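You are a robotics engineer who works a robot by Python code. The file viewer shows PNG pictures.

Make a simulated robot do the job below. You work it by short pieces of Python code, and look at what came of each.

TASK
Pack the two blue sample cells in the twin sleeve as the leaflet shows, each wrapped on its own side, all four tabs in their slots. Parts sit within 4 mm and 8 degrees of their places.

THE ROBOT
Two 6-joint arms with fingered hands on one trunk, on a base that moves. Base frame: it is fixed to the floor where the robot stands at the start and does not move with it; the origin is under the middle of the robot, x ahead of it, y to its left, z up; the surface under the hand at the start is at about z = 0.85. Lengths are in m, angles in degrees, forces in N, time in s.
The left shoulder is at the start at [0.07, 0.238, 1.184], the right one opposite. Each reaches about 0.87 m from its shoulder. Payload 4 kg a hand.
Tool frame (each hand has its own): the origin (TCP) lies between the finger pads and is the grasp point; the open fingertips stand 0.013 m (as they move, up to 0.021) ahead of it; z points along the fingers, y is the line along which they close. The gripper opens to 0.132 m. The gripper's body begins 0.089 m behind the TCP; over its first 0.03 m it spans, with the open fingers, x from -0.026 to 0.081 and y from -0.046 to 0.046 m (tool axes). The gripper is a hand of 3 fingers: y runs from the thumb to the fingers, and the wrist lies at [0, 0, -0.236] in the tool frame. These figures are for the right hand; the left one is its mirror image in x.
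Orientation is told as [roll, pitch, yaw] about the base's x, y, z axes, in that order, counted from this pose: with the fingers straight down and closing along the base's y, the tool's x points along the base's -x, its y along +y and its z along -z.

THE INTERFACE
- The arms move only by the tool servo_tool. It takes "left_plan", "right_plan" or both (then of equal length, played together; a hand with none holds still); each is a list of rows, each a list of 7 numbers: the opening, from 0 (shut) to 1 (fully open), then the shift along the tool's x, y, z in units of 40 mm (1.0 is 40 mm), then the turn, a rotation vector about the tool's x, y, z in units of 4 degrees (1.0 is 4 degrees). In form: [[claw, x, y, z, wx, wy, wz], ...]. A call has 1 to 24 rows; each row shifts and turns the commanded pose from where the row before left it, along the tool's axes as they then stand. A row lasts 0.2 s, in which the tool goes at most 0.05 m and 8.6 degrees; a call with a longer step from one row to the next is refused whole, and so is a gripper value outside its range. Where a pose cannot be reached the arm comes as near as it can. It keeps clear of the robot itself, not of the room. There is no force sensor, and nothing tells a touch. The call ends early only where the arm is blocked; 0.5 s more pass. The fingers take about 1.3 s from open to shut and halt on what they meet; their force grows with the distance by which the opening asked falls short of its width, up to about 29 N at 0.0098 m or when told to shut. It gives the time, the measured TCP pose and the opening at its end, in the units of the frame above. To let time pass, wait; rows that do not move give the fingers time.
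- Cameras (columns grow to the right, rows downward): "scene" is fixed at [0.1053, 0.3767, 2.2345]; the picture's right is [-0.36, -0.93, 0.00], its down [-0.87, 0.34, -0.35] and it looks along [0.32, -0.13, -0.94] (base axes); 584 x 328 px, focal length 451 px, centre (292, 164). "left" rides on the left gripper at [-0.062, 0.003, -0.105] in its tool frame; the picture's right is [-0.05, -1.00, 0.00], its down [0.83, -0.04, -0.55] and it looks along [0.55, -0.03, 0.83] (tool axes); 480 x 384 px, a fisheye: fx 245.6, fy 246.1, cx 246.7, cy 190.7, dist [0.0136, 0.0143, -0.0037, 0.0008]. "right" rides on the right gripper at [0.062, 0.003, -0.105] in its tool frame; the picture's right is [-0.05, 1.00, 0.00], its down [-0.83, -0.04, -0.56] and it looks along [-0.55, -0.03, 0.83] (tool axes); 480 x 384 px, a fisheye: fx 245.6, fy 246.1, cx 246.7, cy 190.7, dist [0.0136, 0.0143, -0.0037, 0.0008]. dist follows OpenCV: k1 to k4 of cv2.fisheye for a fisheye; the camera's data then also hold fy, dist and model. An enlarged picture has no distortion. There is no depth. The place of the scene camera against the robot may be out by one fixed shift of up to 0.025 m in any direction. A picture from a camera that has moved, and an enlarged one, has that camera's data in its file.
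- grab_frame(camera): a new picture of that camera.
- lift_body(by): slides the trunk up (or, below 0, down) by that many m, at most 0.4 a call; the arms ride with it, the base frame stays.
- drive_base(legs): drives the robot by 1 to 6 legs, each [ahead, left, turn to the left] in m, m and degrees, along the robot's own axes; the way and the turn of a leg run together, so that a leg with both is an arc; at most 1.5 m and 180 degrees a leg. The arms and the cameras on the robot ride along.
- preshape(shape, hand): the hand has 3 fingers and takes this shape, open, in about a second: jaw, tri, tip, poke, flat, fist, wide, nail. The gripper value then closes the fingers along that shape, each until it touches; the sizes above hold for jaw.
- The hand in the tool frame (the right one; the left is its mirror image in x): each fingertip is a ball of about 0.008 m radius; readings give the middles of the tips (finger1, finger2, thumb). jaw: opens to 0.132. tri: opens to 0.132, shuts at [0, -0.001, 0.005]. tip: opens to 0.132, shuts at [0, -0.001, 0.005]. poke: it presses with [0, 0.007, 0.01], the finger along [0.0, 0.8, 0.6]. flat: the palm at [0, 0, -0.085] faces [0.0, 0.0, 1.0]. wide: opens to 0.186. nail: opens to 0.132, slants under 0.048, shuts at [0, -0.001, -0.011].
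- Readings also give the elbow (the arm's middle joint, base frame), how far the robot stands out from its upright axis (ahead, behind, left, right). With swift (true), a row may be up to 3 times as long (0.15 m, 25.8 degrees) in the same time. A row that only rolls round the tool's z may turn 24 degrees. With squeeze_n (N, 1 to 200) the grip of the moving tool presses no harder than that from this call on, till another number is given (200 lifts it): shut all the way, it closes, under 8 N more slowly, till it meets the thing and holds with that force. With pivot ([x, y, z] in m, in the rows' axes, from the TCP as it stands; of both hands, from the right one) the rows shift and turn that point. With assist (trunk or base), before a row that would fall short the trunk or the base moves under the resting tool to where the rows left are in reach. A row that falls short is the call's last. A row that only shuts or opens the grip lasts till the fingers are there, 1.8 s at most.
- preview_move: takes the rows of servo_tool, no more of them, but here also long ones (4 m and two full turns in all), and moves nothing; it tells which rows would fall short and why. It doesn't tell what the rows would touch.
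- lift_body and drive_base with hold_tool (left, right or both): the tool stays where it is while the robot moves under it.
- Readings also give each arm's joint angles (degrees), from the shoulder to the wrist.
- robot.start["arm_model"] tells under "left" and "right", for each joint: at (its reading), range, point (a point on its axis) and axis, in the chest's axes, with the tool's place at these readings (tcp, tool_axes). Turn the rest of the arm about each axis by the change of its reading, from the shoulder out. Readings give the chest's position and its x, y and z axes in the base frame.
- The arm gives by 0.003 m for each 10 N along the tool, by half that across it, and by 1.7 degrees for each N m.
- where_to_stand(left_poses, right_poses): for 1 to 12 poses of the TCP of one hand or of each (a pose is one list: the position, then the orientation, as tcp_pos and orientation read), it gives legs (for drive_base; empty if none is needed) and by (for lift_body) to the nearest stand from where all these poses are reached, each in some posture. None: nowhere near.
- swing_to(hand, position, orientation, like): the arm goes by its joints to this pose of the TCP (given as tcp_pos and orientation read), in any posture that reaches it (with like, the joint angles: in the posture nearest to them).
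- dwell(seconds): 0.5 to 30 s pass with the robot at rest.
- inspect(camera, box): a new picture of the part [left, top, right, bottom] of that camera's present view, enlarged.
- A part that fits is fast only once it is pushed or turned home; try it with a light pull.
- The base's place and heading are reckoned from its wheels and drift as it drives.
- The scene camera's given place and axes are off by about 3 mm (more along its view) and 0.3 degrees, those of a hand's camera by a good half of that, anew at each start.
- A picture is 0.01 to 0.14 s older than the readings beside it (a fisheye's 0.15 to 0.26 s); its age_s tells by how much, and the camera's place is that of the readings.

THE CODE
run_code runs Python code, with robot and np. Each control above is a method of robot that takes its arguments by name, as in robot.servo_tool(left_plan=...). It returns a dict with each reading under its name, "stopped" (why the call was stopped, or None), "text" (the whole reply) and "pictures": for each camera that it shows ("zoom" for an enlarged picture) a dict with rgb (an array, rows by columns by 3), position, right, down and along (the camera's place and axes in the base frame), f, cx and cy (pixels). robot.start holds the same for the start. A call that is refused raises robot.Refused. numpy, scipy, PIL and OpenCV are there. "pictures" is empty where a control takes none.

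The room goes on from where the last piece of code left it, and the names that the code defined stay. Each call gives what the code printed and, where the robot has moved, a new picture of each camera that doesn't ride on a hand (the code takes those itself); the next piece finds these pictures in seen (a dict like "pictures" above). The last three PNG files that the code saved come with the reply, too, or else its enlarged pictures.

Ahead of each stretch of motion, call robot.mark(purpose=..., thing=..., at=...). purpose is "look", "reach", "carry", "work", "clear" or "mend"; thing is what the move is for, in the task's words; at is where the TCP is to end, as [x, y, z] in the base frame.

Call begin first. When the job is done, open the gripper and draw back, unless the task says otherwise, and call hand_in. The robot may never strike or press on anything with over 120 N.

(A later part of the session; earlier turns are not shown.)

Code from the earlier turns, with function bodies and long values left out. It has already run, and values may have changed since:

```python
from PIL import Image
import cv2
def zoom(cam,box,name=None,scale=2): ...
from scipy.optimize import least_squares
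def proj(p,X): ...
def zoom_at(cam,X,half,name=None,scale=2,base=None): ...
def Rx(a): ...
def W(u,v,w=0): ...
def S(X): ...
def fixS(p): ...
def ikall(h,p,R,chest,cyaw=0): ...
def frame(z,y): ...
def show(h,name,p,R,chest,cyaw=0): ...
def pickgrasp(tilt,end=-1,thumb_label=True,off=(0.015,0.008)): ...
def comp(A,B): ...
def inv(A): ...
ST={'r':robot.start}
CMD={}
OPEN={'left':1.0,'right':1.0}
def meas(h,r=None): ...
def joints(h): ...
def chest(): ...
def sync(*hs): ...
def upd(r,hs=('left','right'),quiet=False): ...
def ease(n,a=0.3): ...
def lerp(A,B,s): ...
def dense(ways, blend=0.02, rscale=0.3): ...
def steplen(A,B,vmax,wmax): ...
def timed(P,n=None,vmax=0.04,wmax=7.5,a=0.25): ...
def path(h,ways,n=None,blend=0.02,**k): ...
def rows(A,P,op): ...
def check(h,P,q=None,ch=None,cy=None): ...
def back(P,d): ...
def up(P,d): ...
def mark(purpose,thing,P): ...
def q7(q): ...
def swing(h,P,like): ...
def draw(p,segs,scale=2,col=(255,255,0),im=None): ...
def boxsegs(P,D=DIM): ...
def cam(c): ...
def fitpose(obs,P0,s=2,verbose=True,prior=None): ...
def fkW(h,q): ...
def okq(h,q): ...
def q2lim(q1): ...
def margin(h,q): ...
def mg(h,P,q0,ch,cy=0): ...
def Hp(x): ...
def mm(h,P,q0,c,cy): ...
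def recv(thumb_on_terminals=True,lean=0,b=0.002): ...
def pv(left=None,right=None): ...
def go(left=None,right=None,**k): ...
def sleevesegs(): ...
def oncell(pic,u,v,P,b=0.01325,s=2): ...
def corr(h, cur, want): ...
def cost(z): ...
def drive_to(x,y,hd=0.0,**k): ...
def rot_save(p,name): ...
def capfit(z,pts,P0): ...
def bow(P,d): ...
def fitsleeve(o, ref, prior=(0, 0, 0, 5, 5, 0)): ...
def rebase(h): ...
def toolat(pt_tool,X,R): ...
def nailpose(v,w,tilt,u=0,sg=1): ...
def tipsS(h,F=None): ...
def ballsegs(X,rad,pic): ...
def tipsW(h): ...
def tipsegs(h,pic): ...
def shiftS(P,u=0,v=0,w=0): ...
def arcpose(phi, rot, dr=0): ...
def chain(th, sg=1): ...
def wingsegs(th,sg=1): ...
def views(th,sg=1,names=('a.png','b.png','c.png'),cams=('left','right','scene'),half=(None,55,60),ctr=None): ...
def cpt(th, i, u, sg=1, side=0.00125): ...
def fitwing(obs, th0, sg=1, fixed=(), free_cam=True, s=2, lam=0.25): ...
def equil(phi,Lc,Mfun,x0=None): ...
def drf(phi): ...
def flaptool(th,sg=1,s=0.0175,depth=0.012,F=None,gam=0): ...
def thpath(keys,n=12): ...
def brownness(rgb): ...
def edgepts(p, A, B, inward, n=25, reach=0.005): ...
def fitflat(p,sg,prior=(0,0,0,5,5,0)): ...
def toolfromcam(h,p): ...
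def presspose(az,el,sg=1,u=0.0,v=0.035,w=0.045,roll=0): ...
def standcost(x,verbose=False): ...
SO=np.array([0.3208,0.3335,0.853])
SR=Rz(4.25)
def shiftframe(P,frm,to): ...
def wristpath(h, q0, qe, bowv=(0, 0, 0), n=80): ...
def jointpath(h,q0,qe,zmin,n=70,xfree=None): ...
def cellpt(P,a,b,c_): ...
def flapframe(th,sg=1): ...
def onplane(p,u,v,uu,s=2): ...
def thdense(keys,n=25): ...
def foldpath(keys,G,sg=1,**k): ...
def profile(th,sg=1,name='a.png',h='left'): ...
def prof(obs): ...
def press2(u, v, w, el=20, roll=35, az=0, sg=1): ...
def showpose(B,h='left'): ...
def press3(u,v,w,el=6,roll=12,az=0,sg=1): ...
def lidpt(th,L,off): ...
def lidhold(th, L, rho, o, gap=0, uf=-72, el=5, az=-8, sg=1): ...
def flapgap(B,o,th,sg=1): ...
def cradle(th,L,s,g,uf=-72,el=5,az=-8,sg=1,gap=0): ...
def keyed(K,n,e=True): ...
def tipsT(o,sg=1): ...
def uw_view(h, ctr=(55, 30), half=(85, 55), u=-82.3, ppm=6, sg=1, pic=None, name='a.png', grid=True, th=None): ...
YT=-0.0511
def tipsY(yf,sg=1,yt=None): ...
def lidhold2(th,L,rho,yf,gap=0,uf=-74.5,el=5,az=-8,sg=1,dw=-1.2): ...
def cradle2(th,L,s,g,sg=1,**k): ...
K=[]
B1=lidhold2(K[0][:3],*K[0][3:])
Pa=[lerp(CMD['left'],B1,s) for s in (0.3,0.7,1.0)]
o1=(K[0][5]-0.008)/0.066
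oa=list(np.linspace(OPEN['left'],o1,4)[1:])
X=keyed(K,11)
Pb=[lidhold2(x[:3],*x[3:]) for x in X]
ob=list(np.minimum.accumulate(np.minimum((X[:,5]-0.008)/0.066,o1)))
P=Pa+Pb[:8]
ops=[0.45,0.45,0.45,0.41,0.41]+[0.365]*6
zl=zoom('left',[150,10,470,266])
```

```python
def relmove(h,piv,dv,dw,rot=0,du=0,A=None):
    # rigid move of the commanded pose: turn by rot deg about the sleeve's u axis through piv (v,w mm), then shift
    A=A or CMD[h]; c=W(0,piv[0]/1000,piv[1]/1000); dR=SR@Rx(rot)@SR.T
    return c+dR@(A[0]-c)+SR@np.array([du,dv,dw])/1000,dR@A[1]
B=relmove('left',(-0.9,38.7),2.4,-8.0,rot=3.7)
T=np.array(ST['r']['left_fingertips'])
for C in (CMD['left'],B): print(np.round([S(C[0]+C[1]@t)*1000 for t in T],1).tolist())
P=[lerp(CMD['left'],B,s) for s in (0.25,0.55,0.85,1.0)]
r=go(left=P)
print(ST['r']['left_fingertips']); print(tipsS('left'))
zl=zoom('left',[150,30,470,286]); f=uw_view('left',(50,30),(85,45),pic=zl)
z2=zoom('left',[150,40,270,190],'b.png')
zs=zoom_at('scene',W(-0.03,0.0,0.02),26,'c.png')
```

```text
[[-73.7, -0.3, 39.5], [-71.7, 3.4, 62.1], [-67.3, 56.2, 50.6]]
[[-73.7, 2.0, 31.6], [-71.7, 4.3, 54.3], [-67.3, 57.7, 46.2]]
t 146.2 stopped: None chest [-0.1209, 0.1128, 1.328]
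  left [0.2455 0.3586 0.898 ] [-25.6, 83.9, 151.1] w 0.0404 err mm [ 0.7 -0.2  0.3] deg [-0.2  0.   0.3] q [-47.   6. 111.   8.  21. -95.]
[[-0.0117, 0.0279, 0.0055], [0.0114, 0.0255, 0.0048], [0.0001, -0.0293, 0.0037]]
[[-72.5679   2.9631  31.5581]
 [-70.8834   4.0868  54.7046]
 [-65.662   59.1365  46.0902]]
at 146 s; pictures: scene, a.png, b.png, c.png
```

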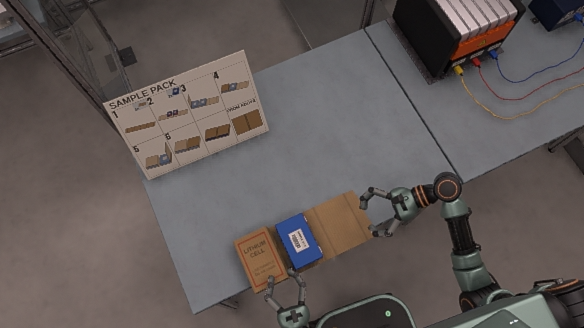

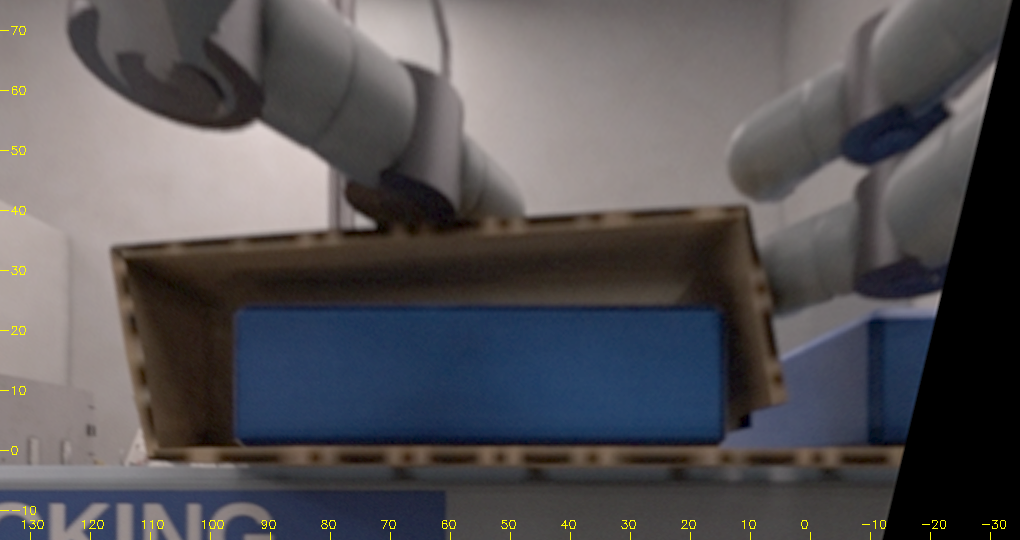

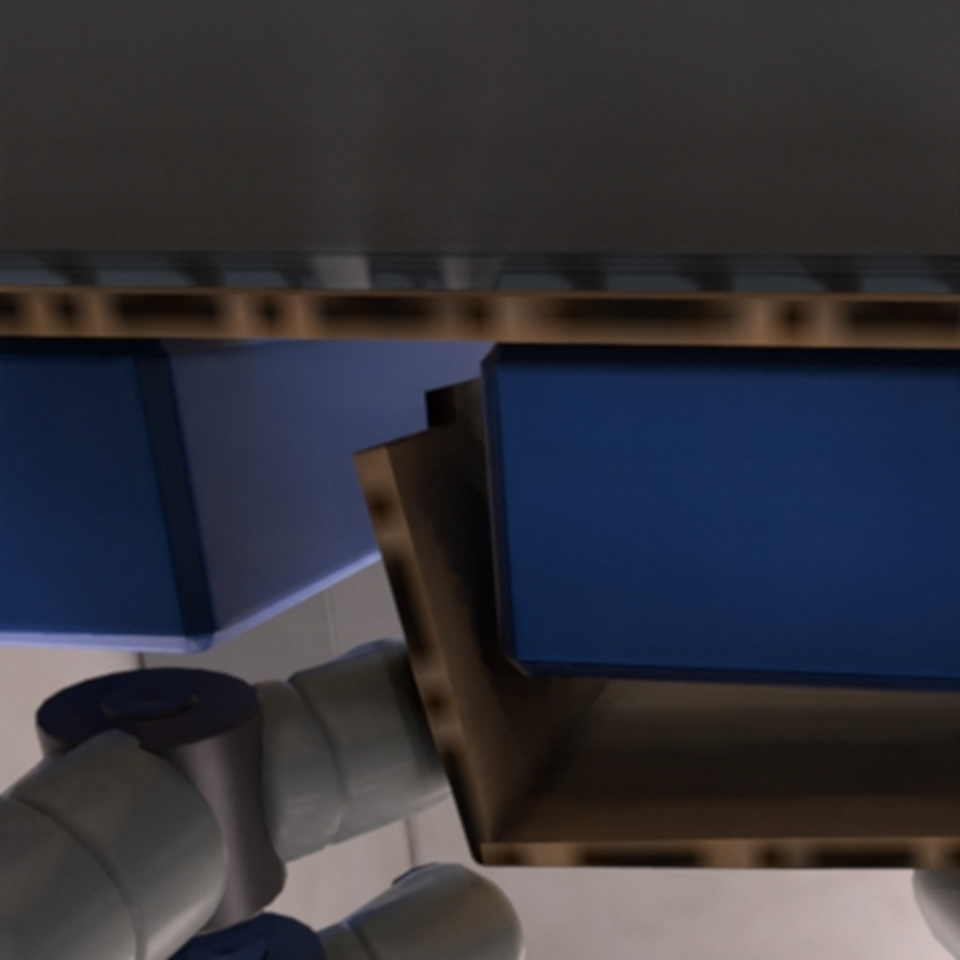

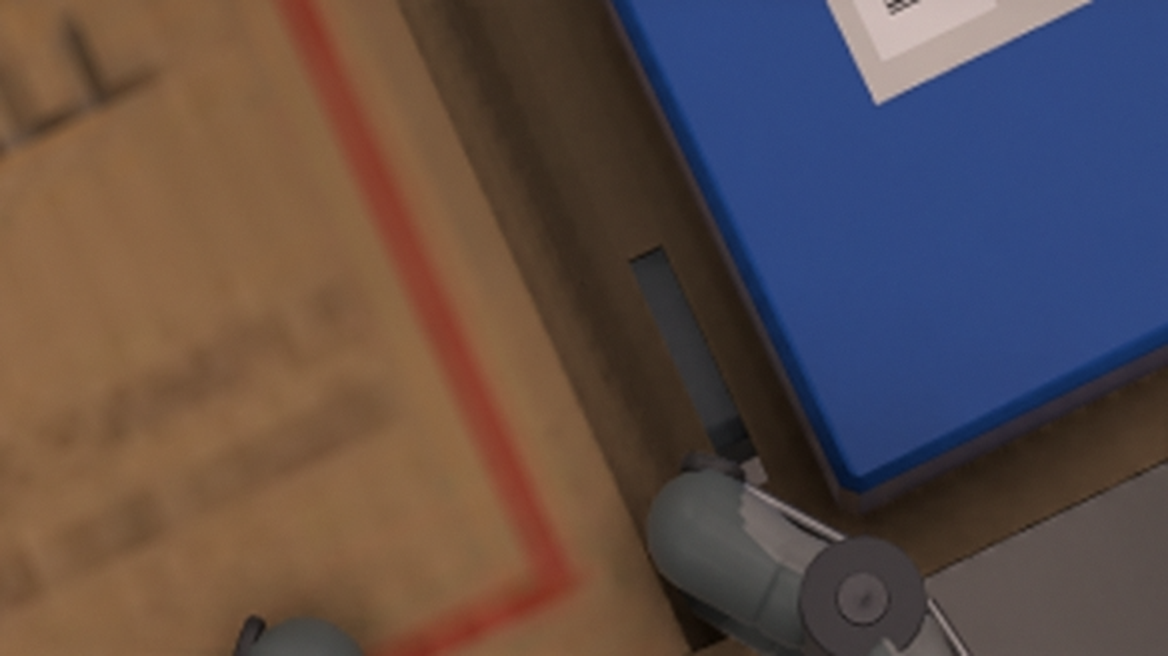

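```python
z3=zoom('left',[190,65,250,125]); im=cv2.resize(z3['rgb'],None,fx=2,fy=2,interpolation=cv2.INTER_CUBIC); Image.fromarray((255*(im/255.)**0.55).astype(np.uint8)).save('b.png')
for nm,x,y,u in [('slotR',315,272,-.0621),('slotR',370,272,-.0621),('slotL',440,272,-.0621),('slotL',495,272,-.0621),('tab',427,392,-.060),('tab',455,385,-.060),('flap',354,455,-.0793),('flap',385,447,-.0793),('cell',483,360,-.073),('cell',510,650,-.073),('base',440,342,-.0823),('base',440,291,-.0823),('h3',475,864,-.0823)]:
    print(nm,np.round(onplane(z2,x,y,u),1))
print(S(z2['position'])*1000)
```

```text
slotR [-62.1  -6.1  -3.9]
slotR [-62.1  -1.2  -3.9]
slotL [-62.1   4.9  -3.9]
slotL [-62.1   9.6  -4. ]
tab [-60.    2.    5.5]
tab [-60.    4.7   4.9]
flap [-79.3   2.4   8.4]
flap [-79.3   5.    7.8]
cell [-73.   11.3   2.1]
cell [-73.   11.8  24.7]
base [-82.3  11.    0.4]
base [-82.3  11.4  -2.9]
h3 [-82.3  10.1  40.9]
[-181.5403   43.9746   -4.5   ]
at 146 s; pictures: b.png
```

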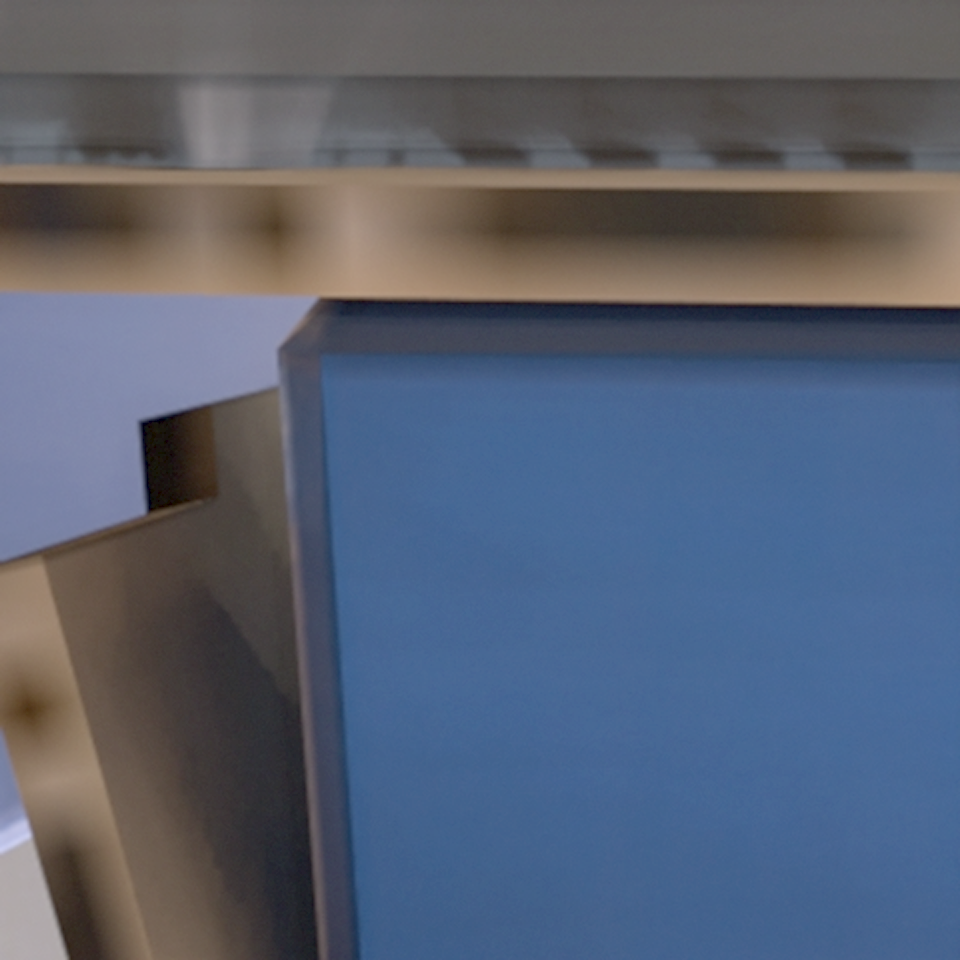

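```python
B=relmove('left',(2.5,31.6),0.4,-8.0,rot=3.8)
T=np.array(ST['r']['left_fingertips'])
for C in (CMD['left'],B): print(np.round([S(C[0]+C[1]@t)*1000 for t in T],1).tolist())
P=[lerp(CMD['left'],B,s) for s in (0.2,0.45,0.7,0.9,1.0)]
r=go(left=P)
print(ST['r']['left_fingertips']); print(tipsS('left'))
def gam(z,name,g=0.6):
    im=cv2.resize(z['rgb'],None,fx=2,fy=2,interpolation=cv2.INTER_CUBIC); Image.fromarray((255*(im/255.)**g).astype(np.uint8)).save(name)
zl=zoom('left',[150,30,470,286]); f=uw_view('left',(50,25),(85,40),pic=zl)
z2=zoom_at('left',W(-0.075,0.005,0.012),55); gam(z2,'b.png')
zs=zoom_at('scene',W(0.0,0.0,0.02),40,'c.png')
```

```text
[[-73.4, 3.2, 31.2], [-71.7, 4.3, 54.3], [-66.2, 59.3, 45.9]]
[[-73.4, 3.7, 23.2], [-71.7, 3.2, 46.4], [-66.2, 58.6, 41.7]]
t 147.6 stopped: None chest [-0.1205, 0.1127, 1.328]
  left [0.2458 0.3581 0.8926] [-48.8, 81.1, 128.1] w 0.0404 err mm [ 1.  -0.1  1. ] deg [ 0.1 -0.2  0.3] q [-47.   6. 110.   7.  21. -99.]
[[-0.0117, 0.0279, 0.0055], [0.0114, 0.0255, 0.0048], [0.0001, -0.0293, 0.0037]]
[[-72.2585   3.4656  24.2326]
 [-70.6398   2.9447  47.4052]
 [-65.4126  58.4675  42.7325]]
at 148 s; pictures: scene, a.png, b.png, c.png
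```

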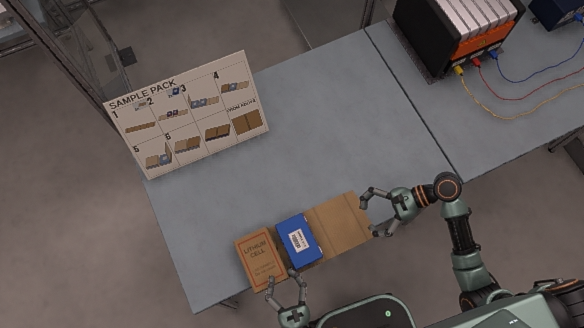

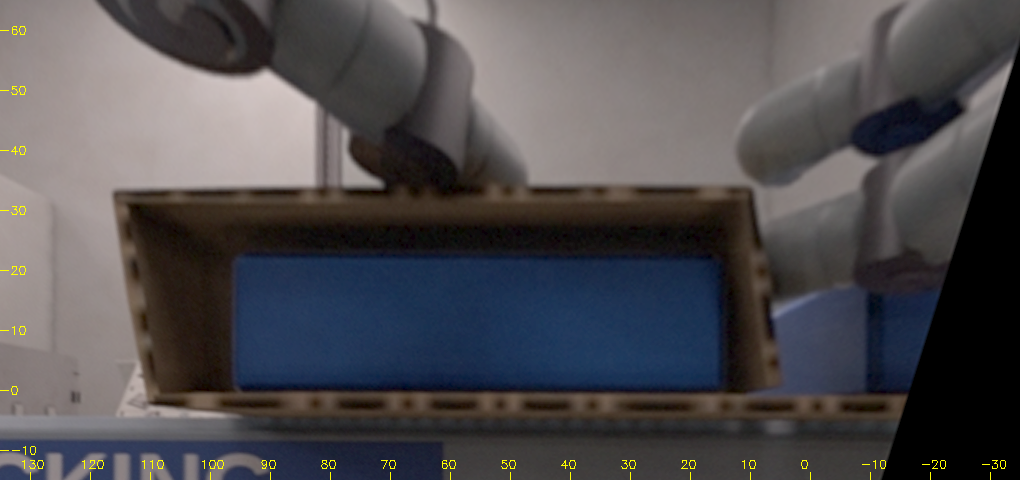

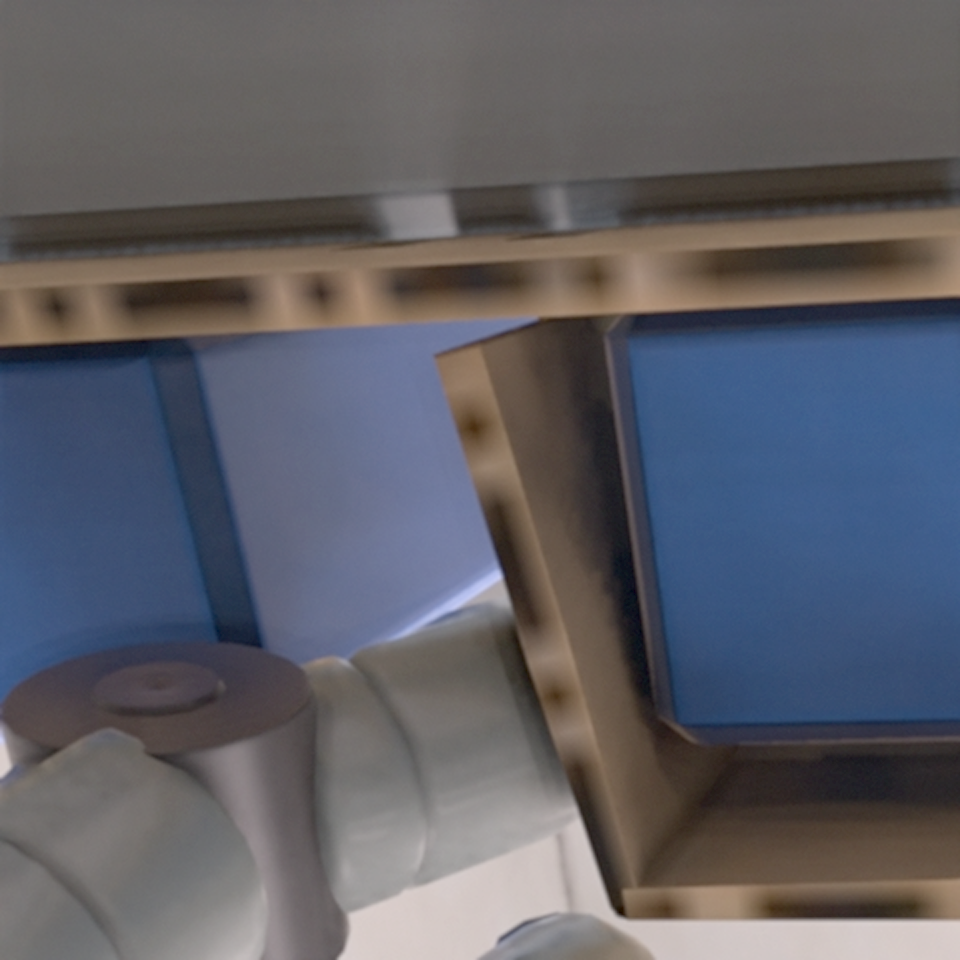

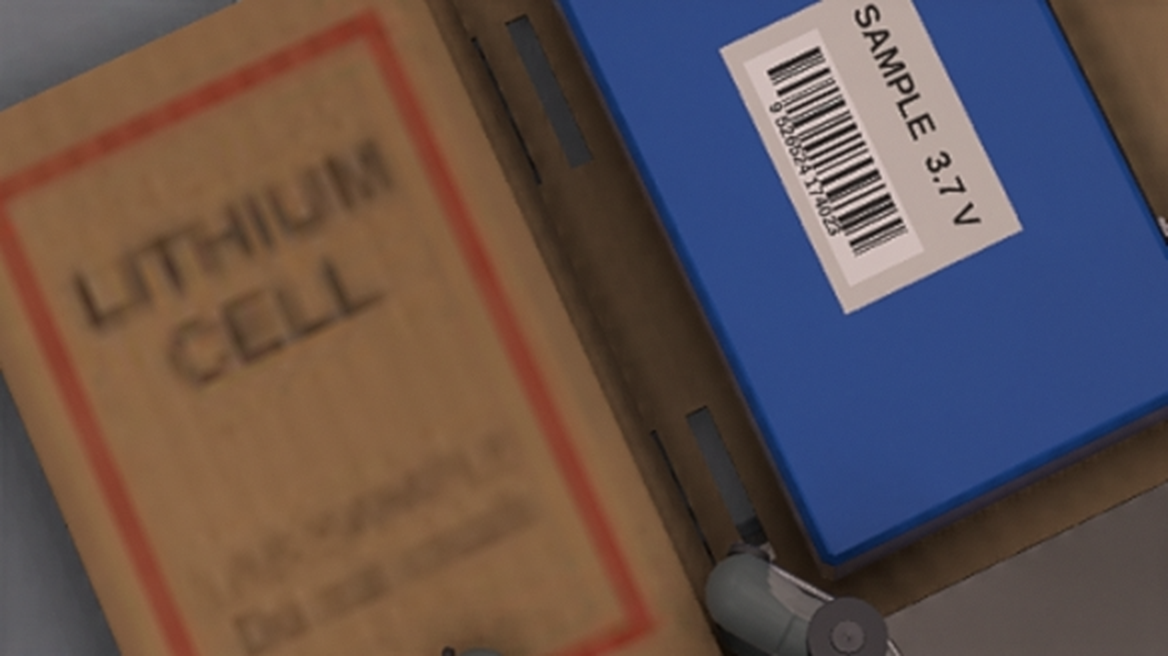

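```python
A=CMD['left']; P=[shiftS(A,0,0,-0.8),shiftS(A,0,-0.5,-1.5),shiftS(A,0,-2.2,-1.7),shiftS(A,0,-3.8,-1.7),shiftS(A,0,-4.5,-1.7)]
mark('work','left lid, pressing the tabs home',P[-1]); r=go(left=P)
print(ST['r']['left_fingertips']); print(tipsS('left'))
zl=zoom('left',[150,30,470,286]); f=uw_view('left',(50,25),(85,40),pic=zl)
z2=zoom_at('left',W(-0.075,0.005,0.012),55); gam(z2,'b.png')
zs=zoom_at('scene',W(0.0,0.0,0.02),40,'c.png')
```

```text
t 148.9 stopped: None chest [-0.1211, 0.1133, 1.328]
  left [0.2457 0.3549 0.8906] [-50.2, 81.1, 126.8] w 0.0417 err mm [0.6 1.2 0.7] deg [ 0.2 -0.3  0.4] q [-47.   4. 109.   5.  22. -98.]
[[-0.0122, 0.026, 0.0054], [0.0114, 0.0255, 0.0048], [-0.0001, -0.032, 0.0042]]
[[-72.3992   2.2619  21.9217]
 [-70.9619  -0.2518  45.3564]
 [-64.9693  57.9116  40.8888]]
at 149 s; pictures: scene, a.png, b.png, c.png
```

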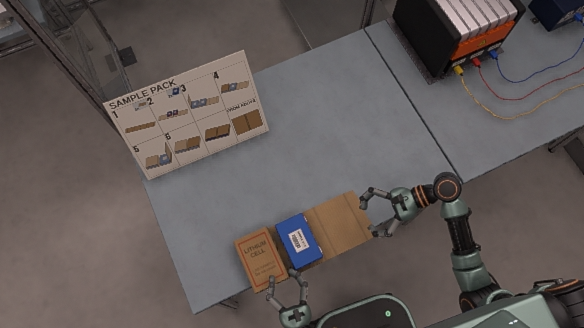

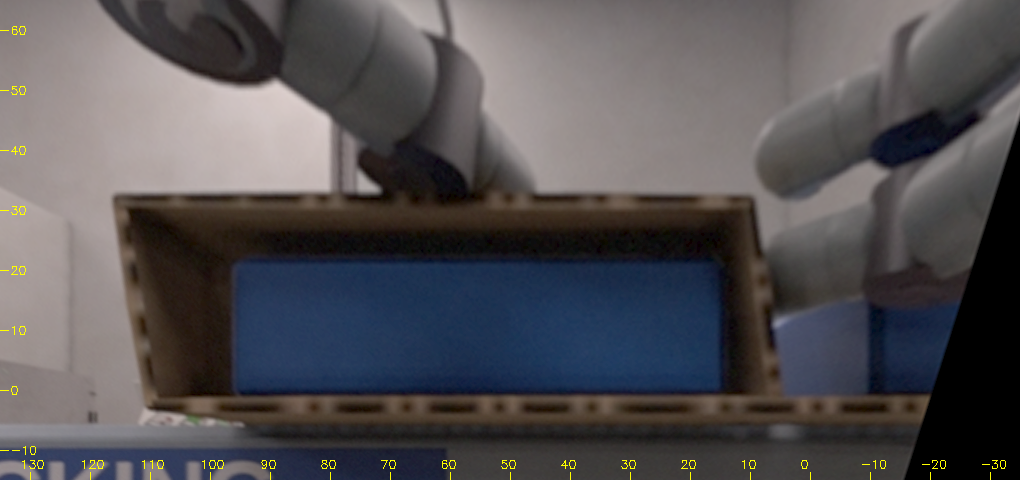

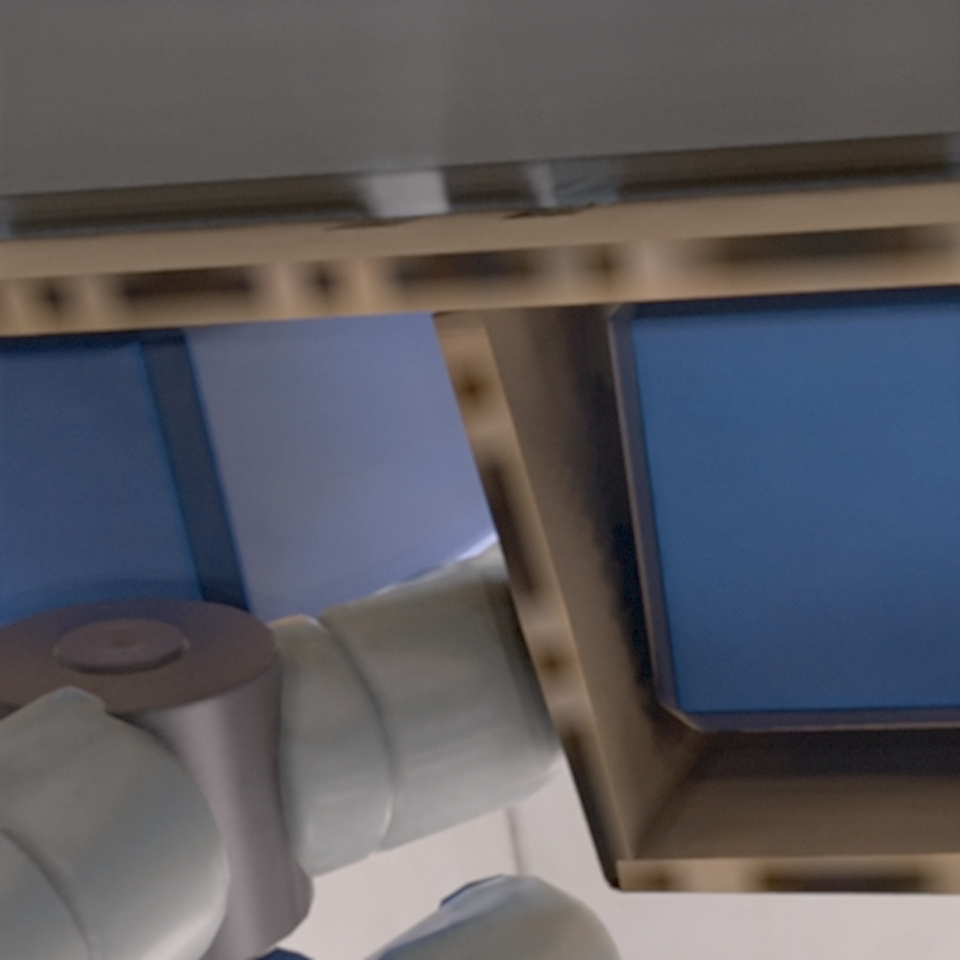

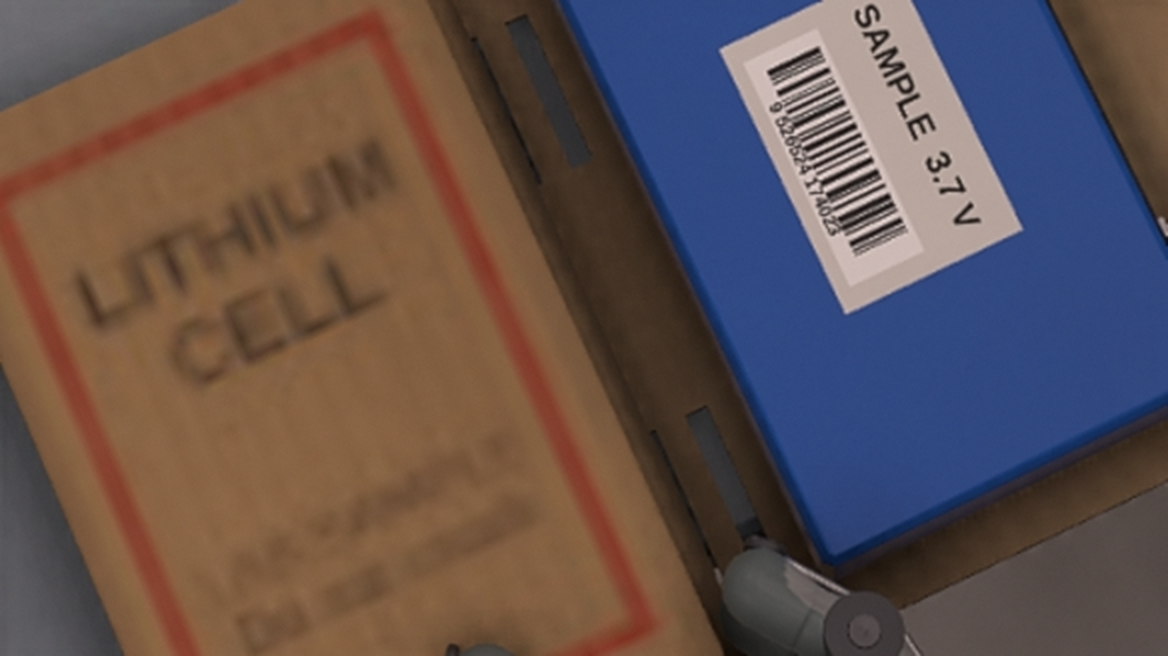

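```python
A=CMD['left']; P=[shiftS(A,-0.3,-1.5,0),shiftS(A,-0.7,-3.5,0.1),shiftS(A,-1.0,-5.0,0.2)]
r=go(left=P)
print(ST['r']['left_fingertips']); print(tipsS('left'))
zl=zoom('left',[150,30,470,286]); f=uw_view('left',(50,25),(85,40),pic=zl)
z2=zoom_at('left',W(-0.075,0.005,0.012),55); gam(z2,'b.png')
zs=zoom_at('scene',W(0.0,0.0,0.02),40,'c.png')
```

```text
t 150.0 stopped: None chest [-0.1205, 0.1129, 1.3268]
  left [0.2461 0.3519 0.8913] [-49.7, 81.0, 127.2] w 0.0492 err mm [1.6 3.2 1.2] deg [ 0.2 -0.2  0.3] q [-47.   3. 110.   3.  22. -97.]
[[-0.0114, 0.0315, 0.0055], [0.0117, 0.0322, 0.0055], [-0.0004, -0.0351, 0.0037]]
[[-72.8607  -6.278   22.7257]
 [-70.9883  -9.9991  45.4578]
 [-64.8418  58.0242  41.7183]]
at 150 s; pictures: scene, a.png, b.png, c.png
```

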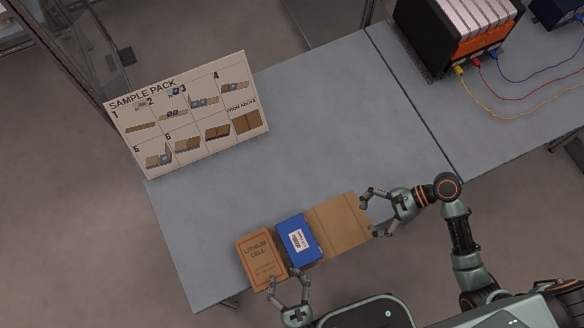

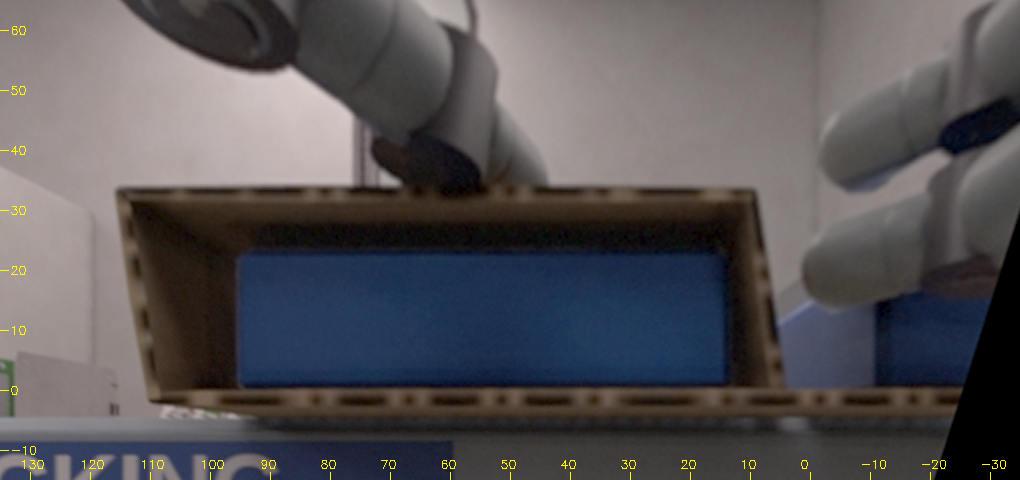

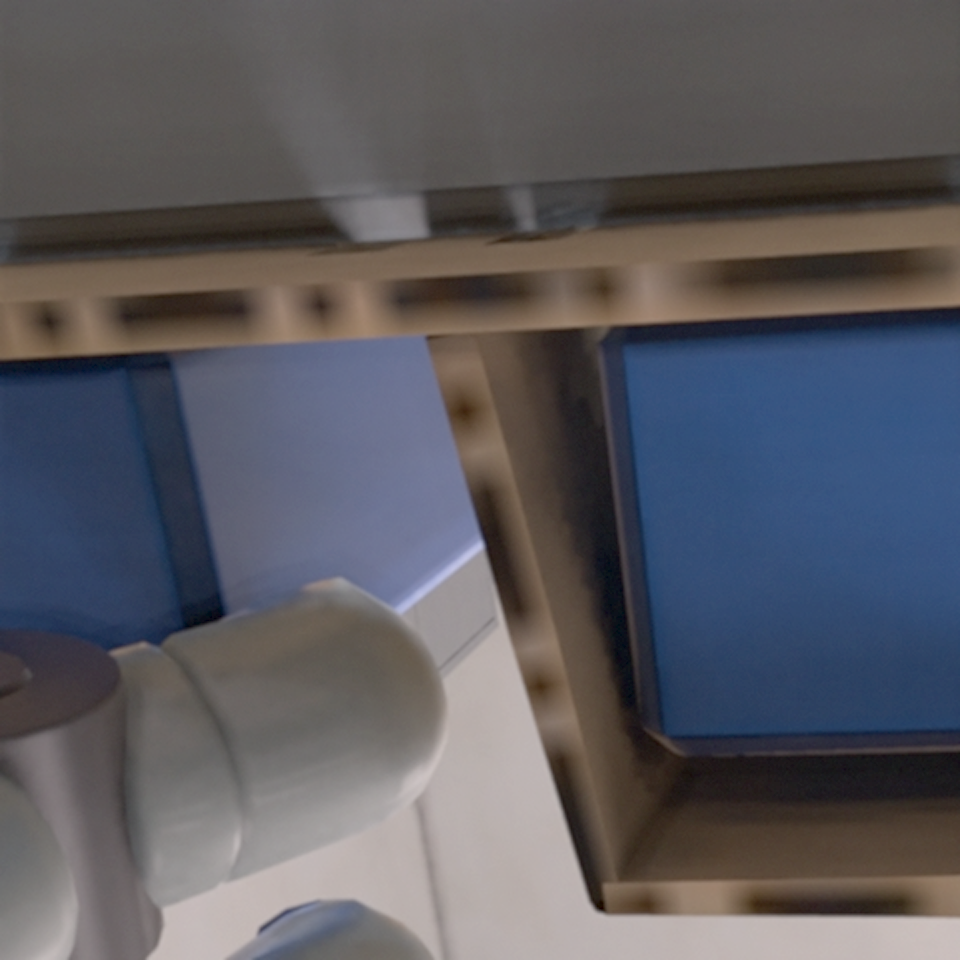

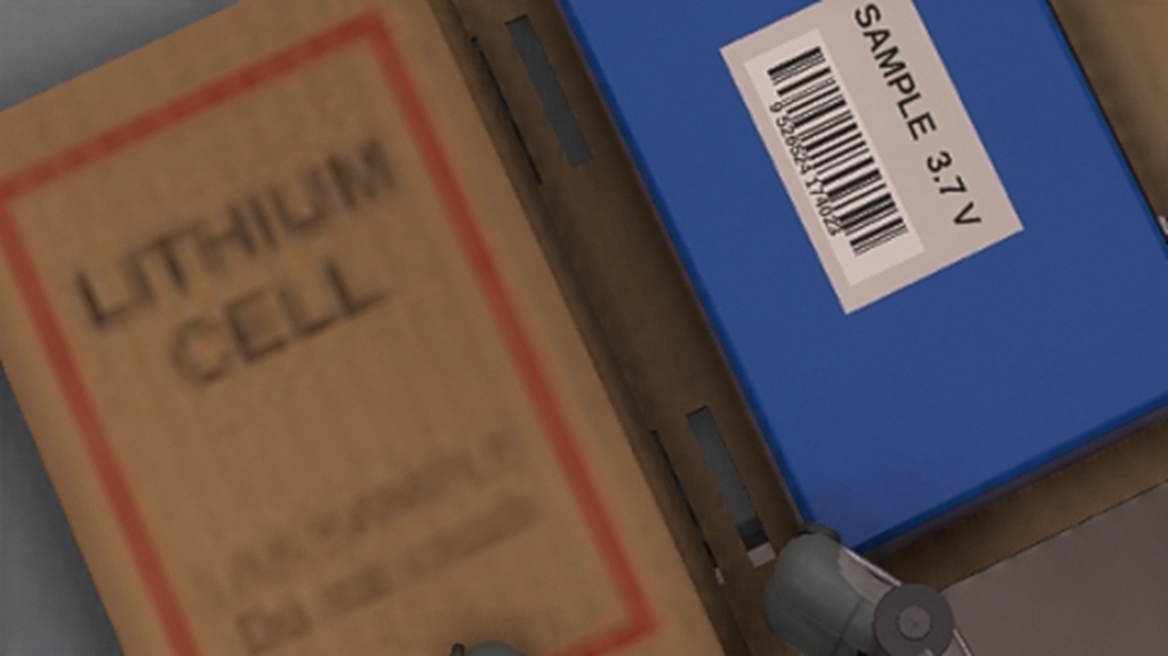

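```python
A=CMD['left']; P=[shiftS(A,-0.3,1.5,0.7),shiftS(A,-0.6,2.8,1.8),shiftS(A,-1,3.3,3.5),shiftS(A,-1.5,3.5,6),shiftS(A,-2,3.5,7.5)]
mark('clear','left lid of the twin sleeve',P[-1]); r=go(left=P)
print(ST['r']['left_fingertips']); print(tipsS('left'))
zl=zoom('left',[150,30,470,286]); f=uw_view('left',(50,25),(85,40),pic=zl)
z2=zoom_at('left',W(-0.075,0.005,0.012),55); gam(z2,'b.png')
zs=zoom_at('scene',W(0.0,0.0,0.02),40,'c.png')
```

```text
t 151.5 stopped: None chest [-0.1203, 0.1124, 1.3268]
  left [0.2425 0.3529 0.898 ] [-48.7, 81.1, 128.2] w 0.0469 err mm [0.2 0.9 0.4] deg [ 0.1 -0.1  0.3] q [-48.   4. 111.   5.  21. -98.]
[[-0.0121, 0.0321, 0.0048], [0.0117, 0.0322, 0.0055], [0.0001, -0.0318, 0.0039]]
[[-77.2219  -5.4756  28.8246]
 [-74.4877  -8.7134  52.255 ]
 [-68.5589  55.9634  48.3966]]
at 151 s; pictures: scene, a.png, b.png, c.png
```

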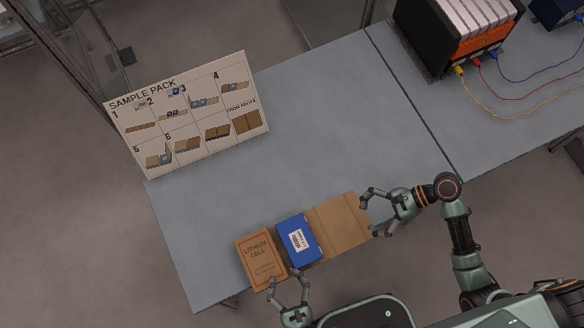

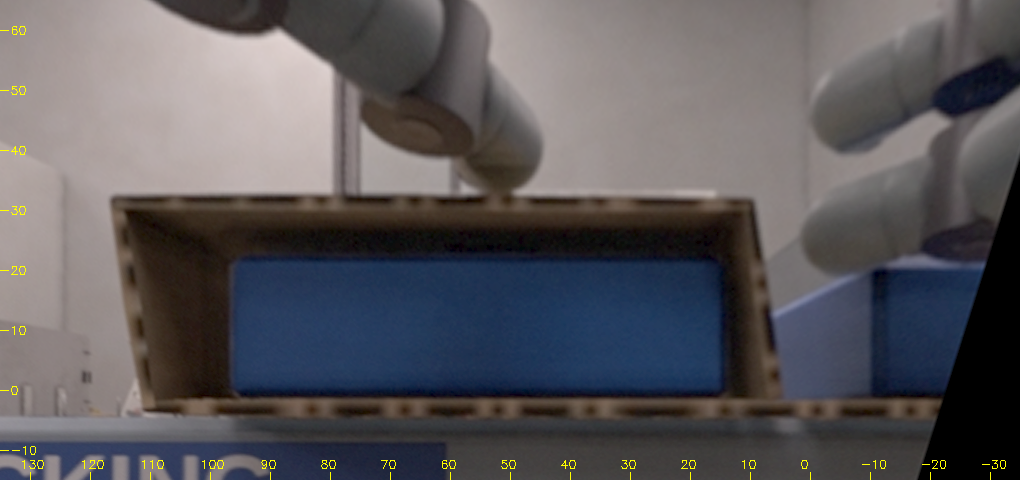

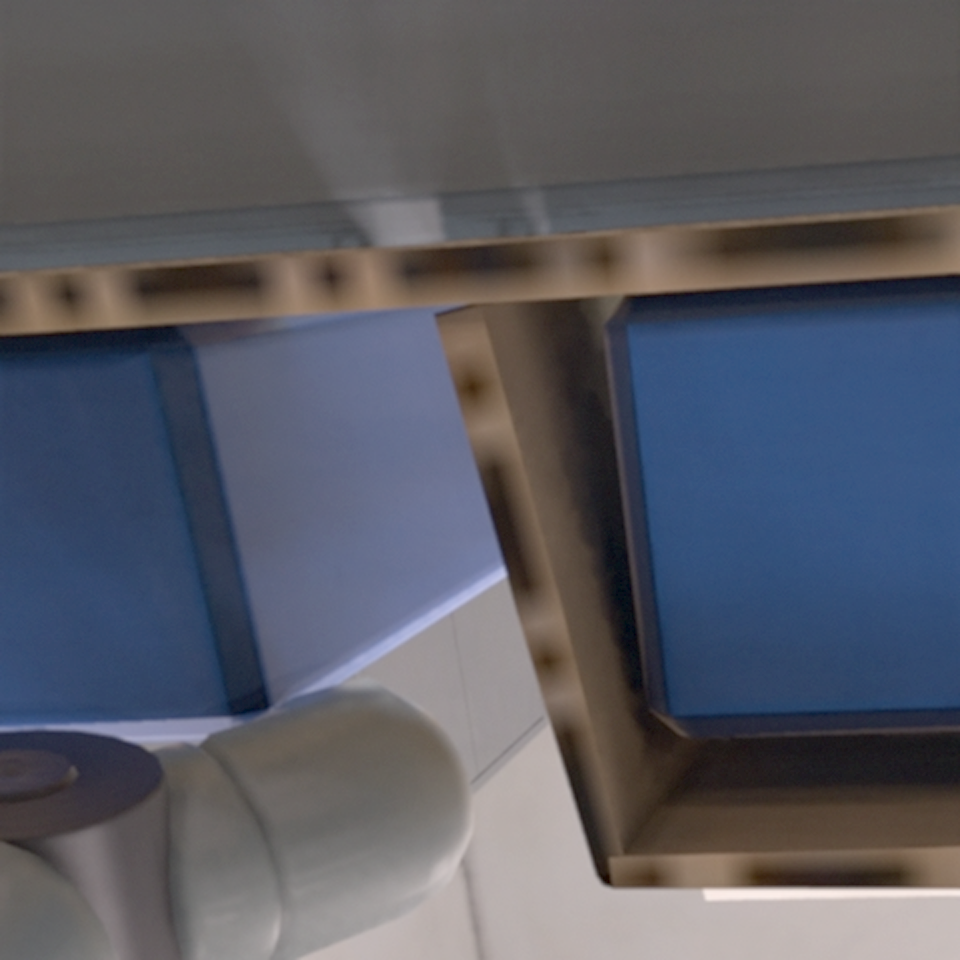

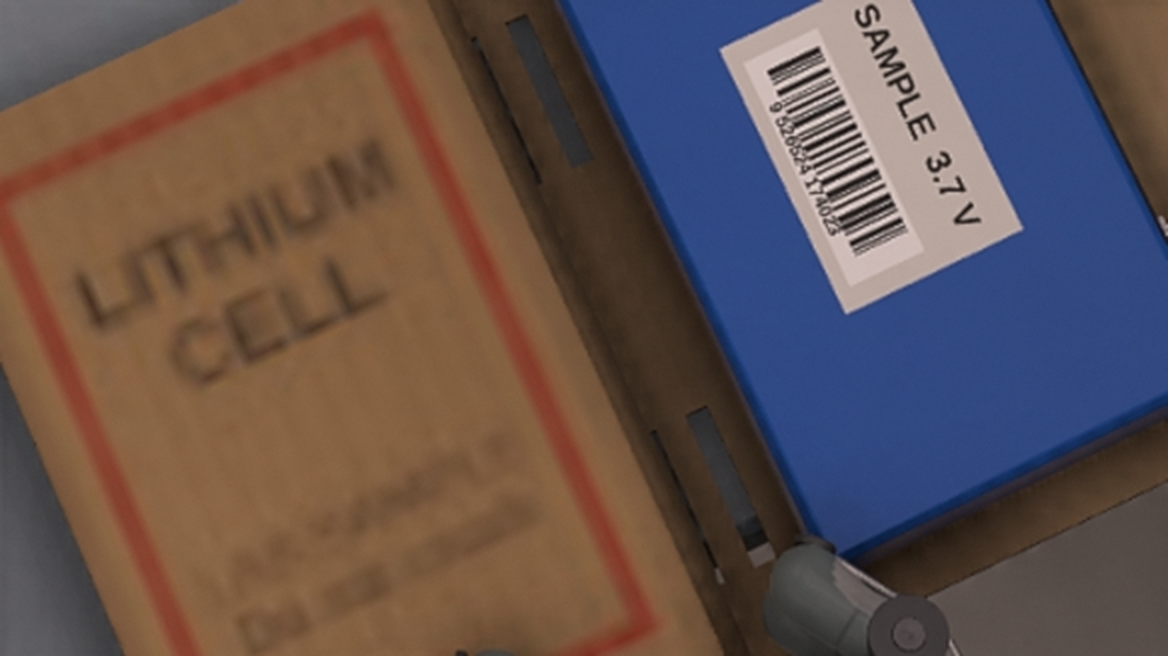

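```python
za=zoom_at('left',W(-0.0823,0.113,0.016),55); zb=zoom_at('left',W(-0.0823,0.008,0.016),55)
fa=uw_view('left',(110,16),(22,24),ppm=18,pic=za,name='a.png')
fb=uw_view('left',(8,16),(22,24),ppm=18,pic=zb,name='b.png')
zs=fixS(zoom_at('scene',W(0.0,0.055,0.03),45)); Image.fromarray(draw(zs,wingsegs((90,90,90),1))).save('c.png')
print(S(za['position'])*1000)
```

```text
[-185.7442   41.379    -5.9   ]
at 151 s; pictures: a.png, b.png, c.png
```

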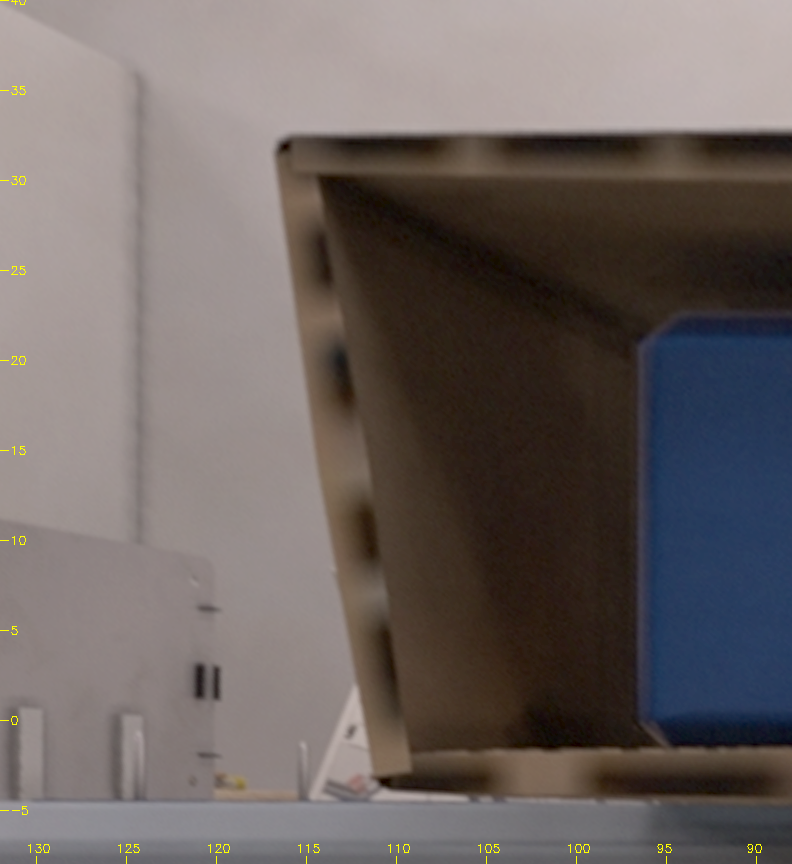

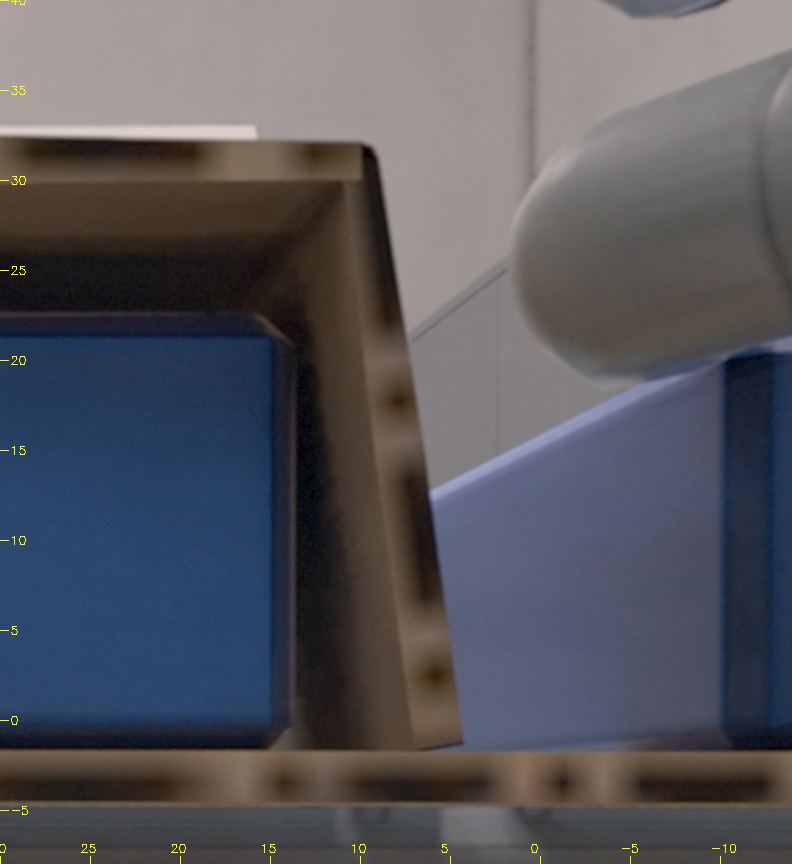

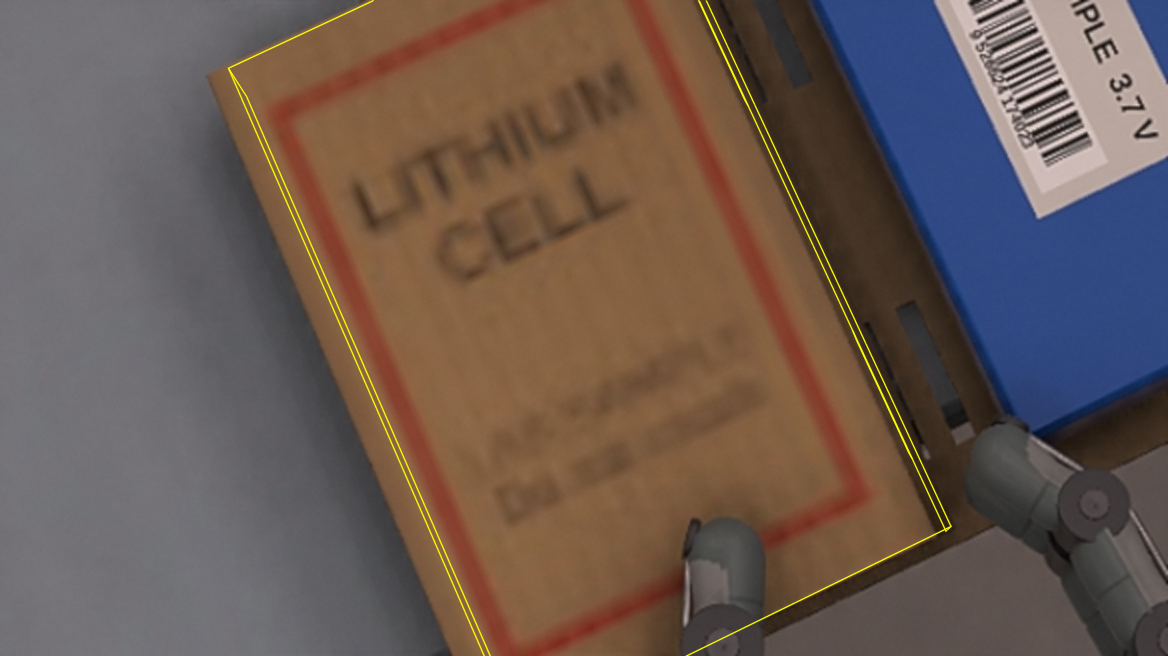

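```python
def f1pose(u,v,w,rho,o,el=5,az=-8,sg=1):
    R=press2(0,0,0,el,rho,az,sg)[1]; return W(u/1000,sg*v/1000,w/1000)-R@tipsT(o,sg)[0],R
oP=0.52
B1=f1pose(-95,-3,28,-7,0.365); B2=f1pose(-95,21,24,-7.5,oP); B3=f1pose(-88,22,23,-7.5,oP)
P=timed(dense([CMD['left'],B1,B2,B3],0.006),n=9,vmax=0.012,wmax=6)
ops=[0.365]*3+[oP]*6
for B,o in zip(P,ops): print(o,np.round([S(B[0]+B[1]@t)*1000 for t in tipsT(o)],1).tolist())
check('left',P)
if pv(left=P):
    mark('mend','left lid, which closed leaning',P[-1]); r=go(left=P,lo=ops)
    print(ST['r']['left_fingertips']); print(tipsS('left'))
    zl=zoom('left',[90,30,410,286]); f=uw_view('left',(60,25),(85,40),pic=zl)
    zr=zoom_at('right',W(-0.08,0.02,0.03),30,'b.png')
    zs=fixS(zoom_at('scene',W(-0.08,0.06,0.04),30,'c.png'))
```

```text
0.365 [[-79.0, -6.1, 28.5], [-76.9, -9.2, 52.2], [-69.9, 56.6, 48.0]]
0.365 [[-84.9, -4.9, 28.3], [-83.0, -8.1, 52.0], [-75.6, 57.7, 47.9]]
0.365 [[-92.5, -2.5, 28.0], [-90.7, -5.7, 51.7], [-83.0, 60.0, 47.8]]
0.52 [[-96.2, -5.1, 26.1], [-94.5, -8.4, 49.8], [-83.6, 77.4, 48.6]]
0.52 [[-95.8, 2.9, 25.5], [-94.2, -0.4, 49.2], [-83.2, 85.4, 48.2]]
0.52 [[-95.5, 10.9, 24.8], [-93.8, 7.6, 48.5], [-82.9, 93.4, 47.7]]
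0.52 [[-94.1, 18.7, 24.1], [-92.5, 15.3, 47.8], [-81.5, 101.1, 47.1]]
0.52 [[-89.5, 21.8, 23.2], [-87.9, 18.4, 46.9], [-76.9, 104.2, 46.3]]
0.52 [[-88.0, 22.0, 23.0], [-86.4, 18.6, 46.7], [-75.4, 104.4, 46.1]]
left n 9 min margin 8 at 5 [ -50.   11.  110.   14.   26. -102.] end [ -49.   14.  109.   17.   26. -103.] max dq 3.0 err 0.0000
left every row is in reach
t 153.7 stopped: None chest [-0.1203, 0.1125, 1.3268]
  left [0.2317 0.3917 0.8931] [-56.2, 80.8, 119.8] w 0.068 err mm [ 1.1  2.3 -0.7] deg [0.2 0.1 0.1] q [ -49.   14.  109.   18.   26. -104.]
[[-0.012, 0.0422, 0.0048], [0.012, 0.0419, 0.005], [0.0003, -0.0428, 0.0038]]
[[-86.8838  24.3599  22.2208]
 [-84.9871  21.1646  45.9341]
 [-74.4334 106.0233  45.7445]]
at 154 s; pictures: scene, a.png, b.png, c.png
```

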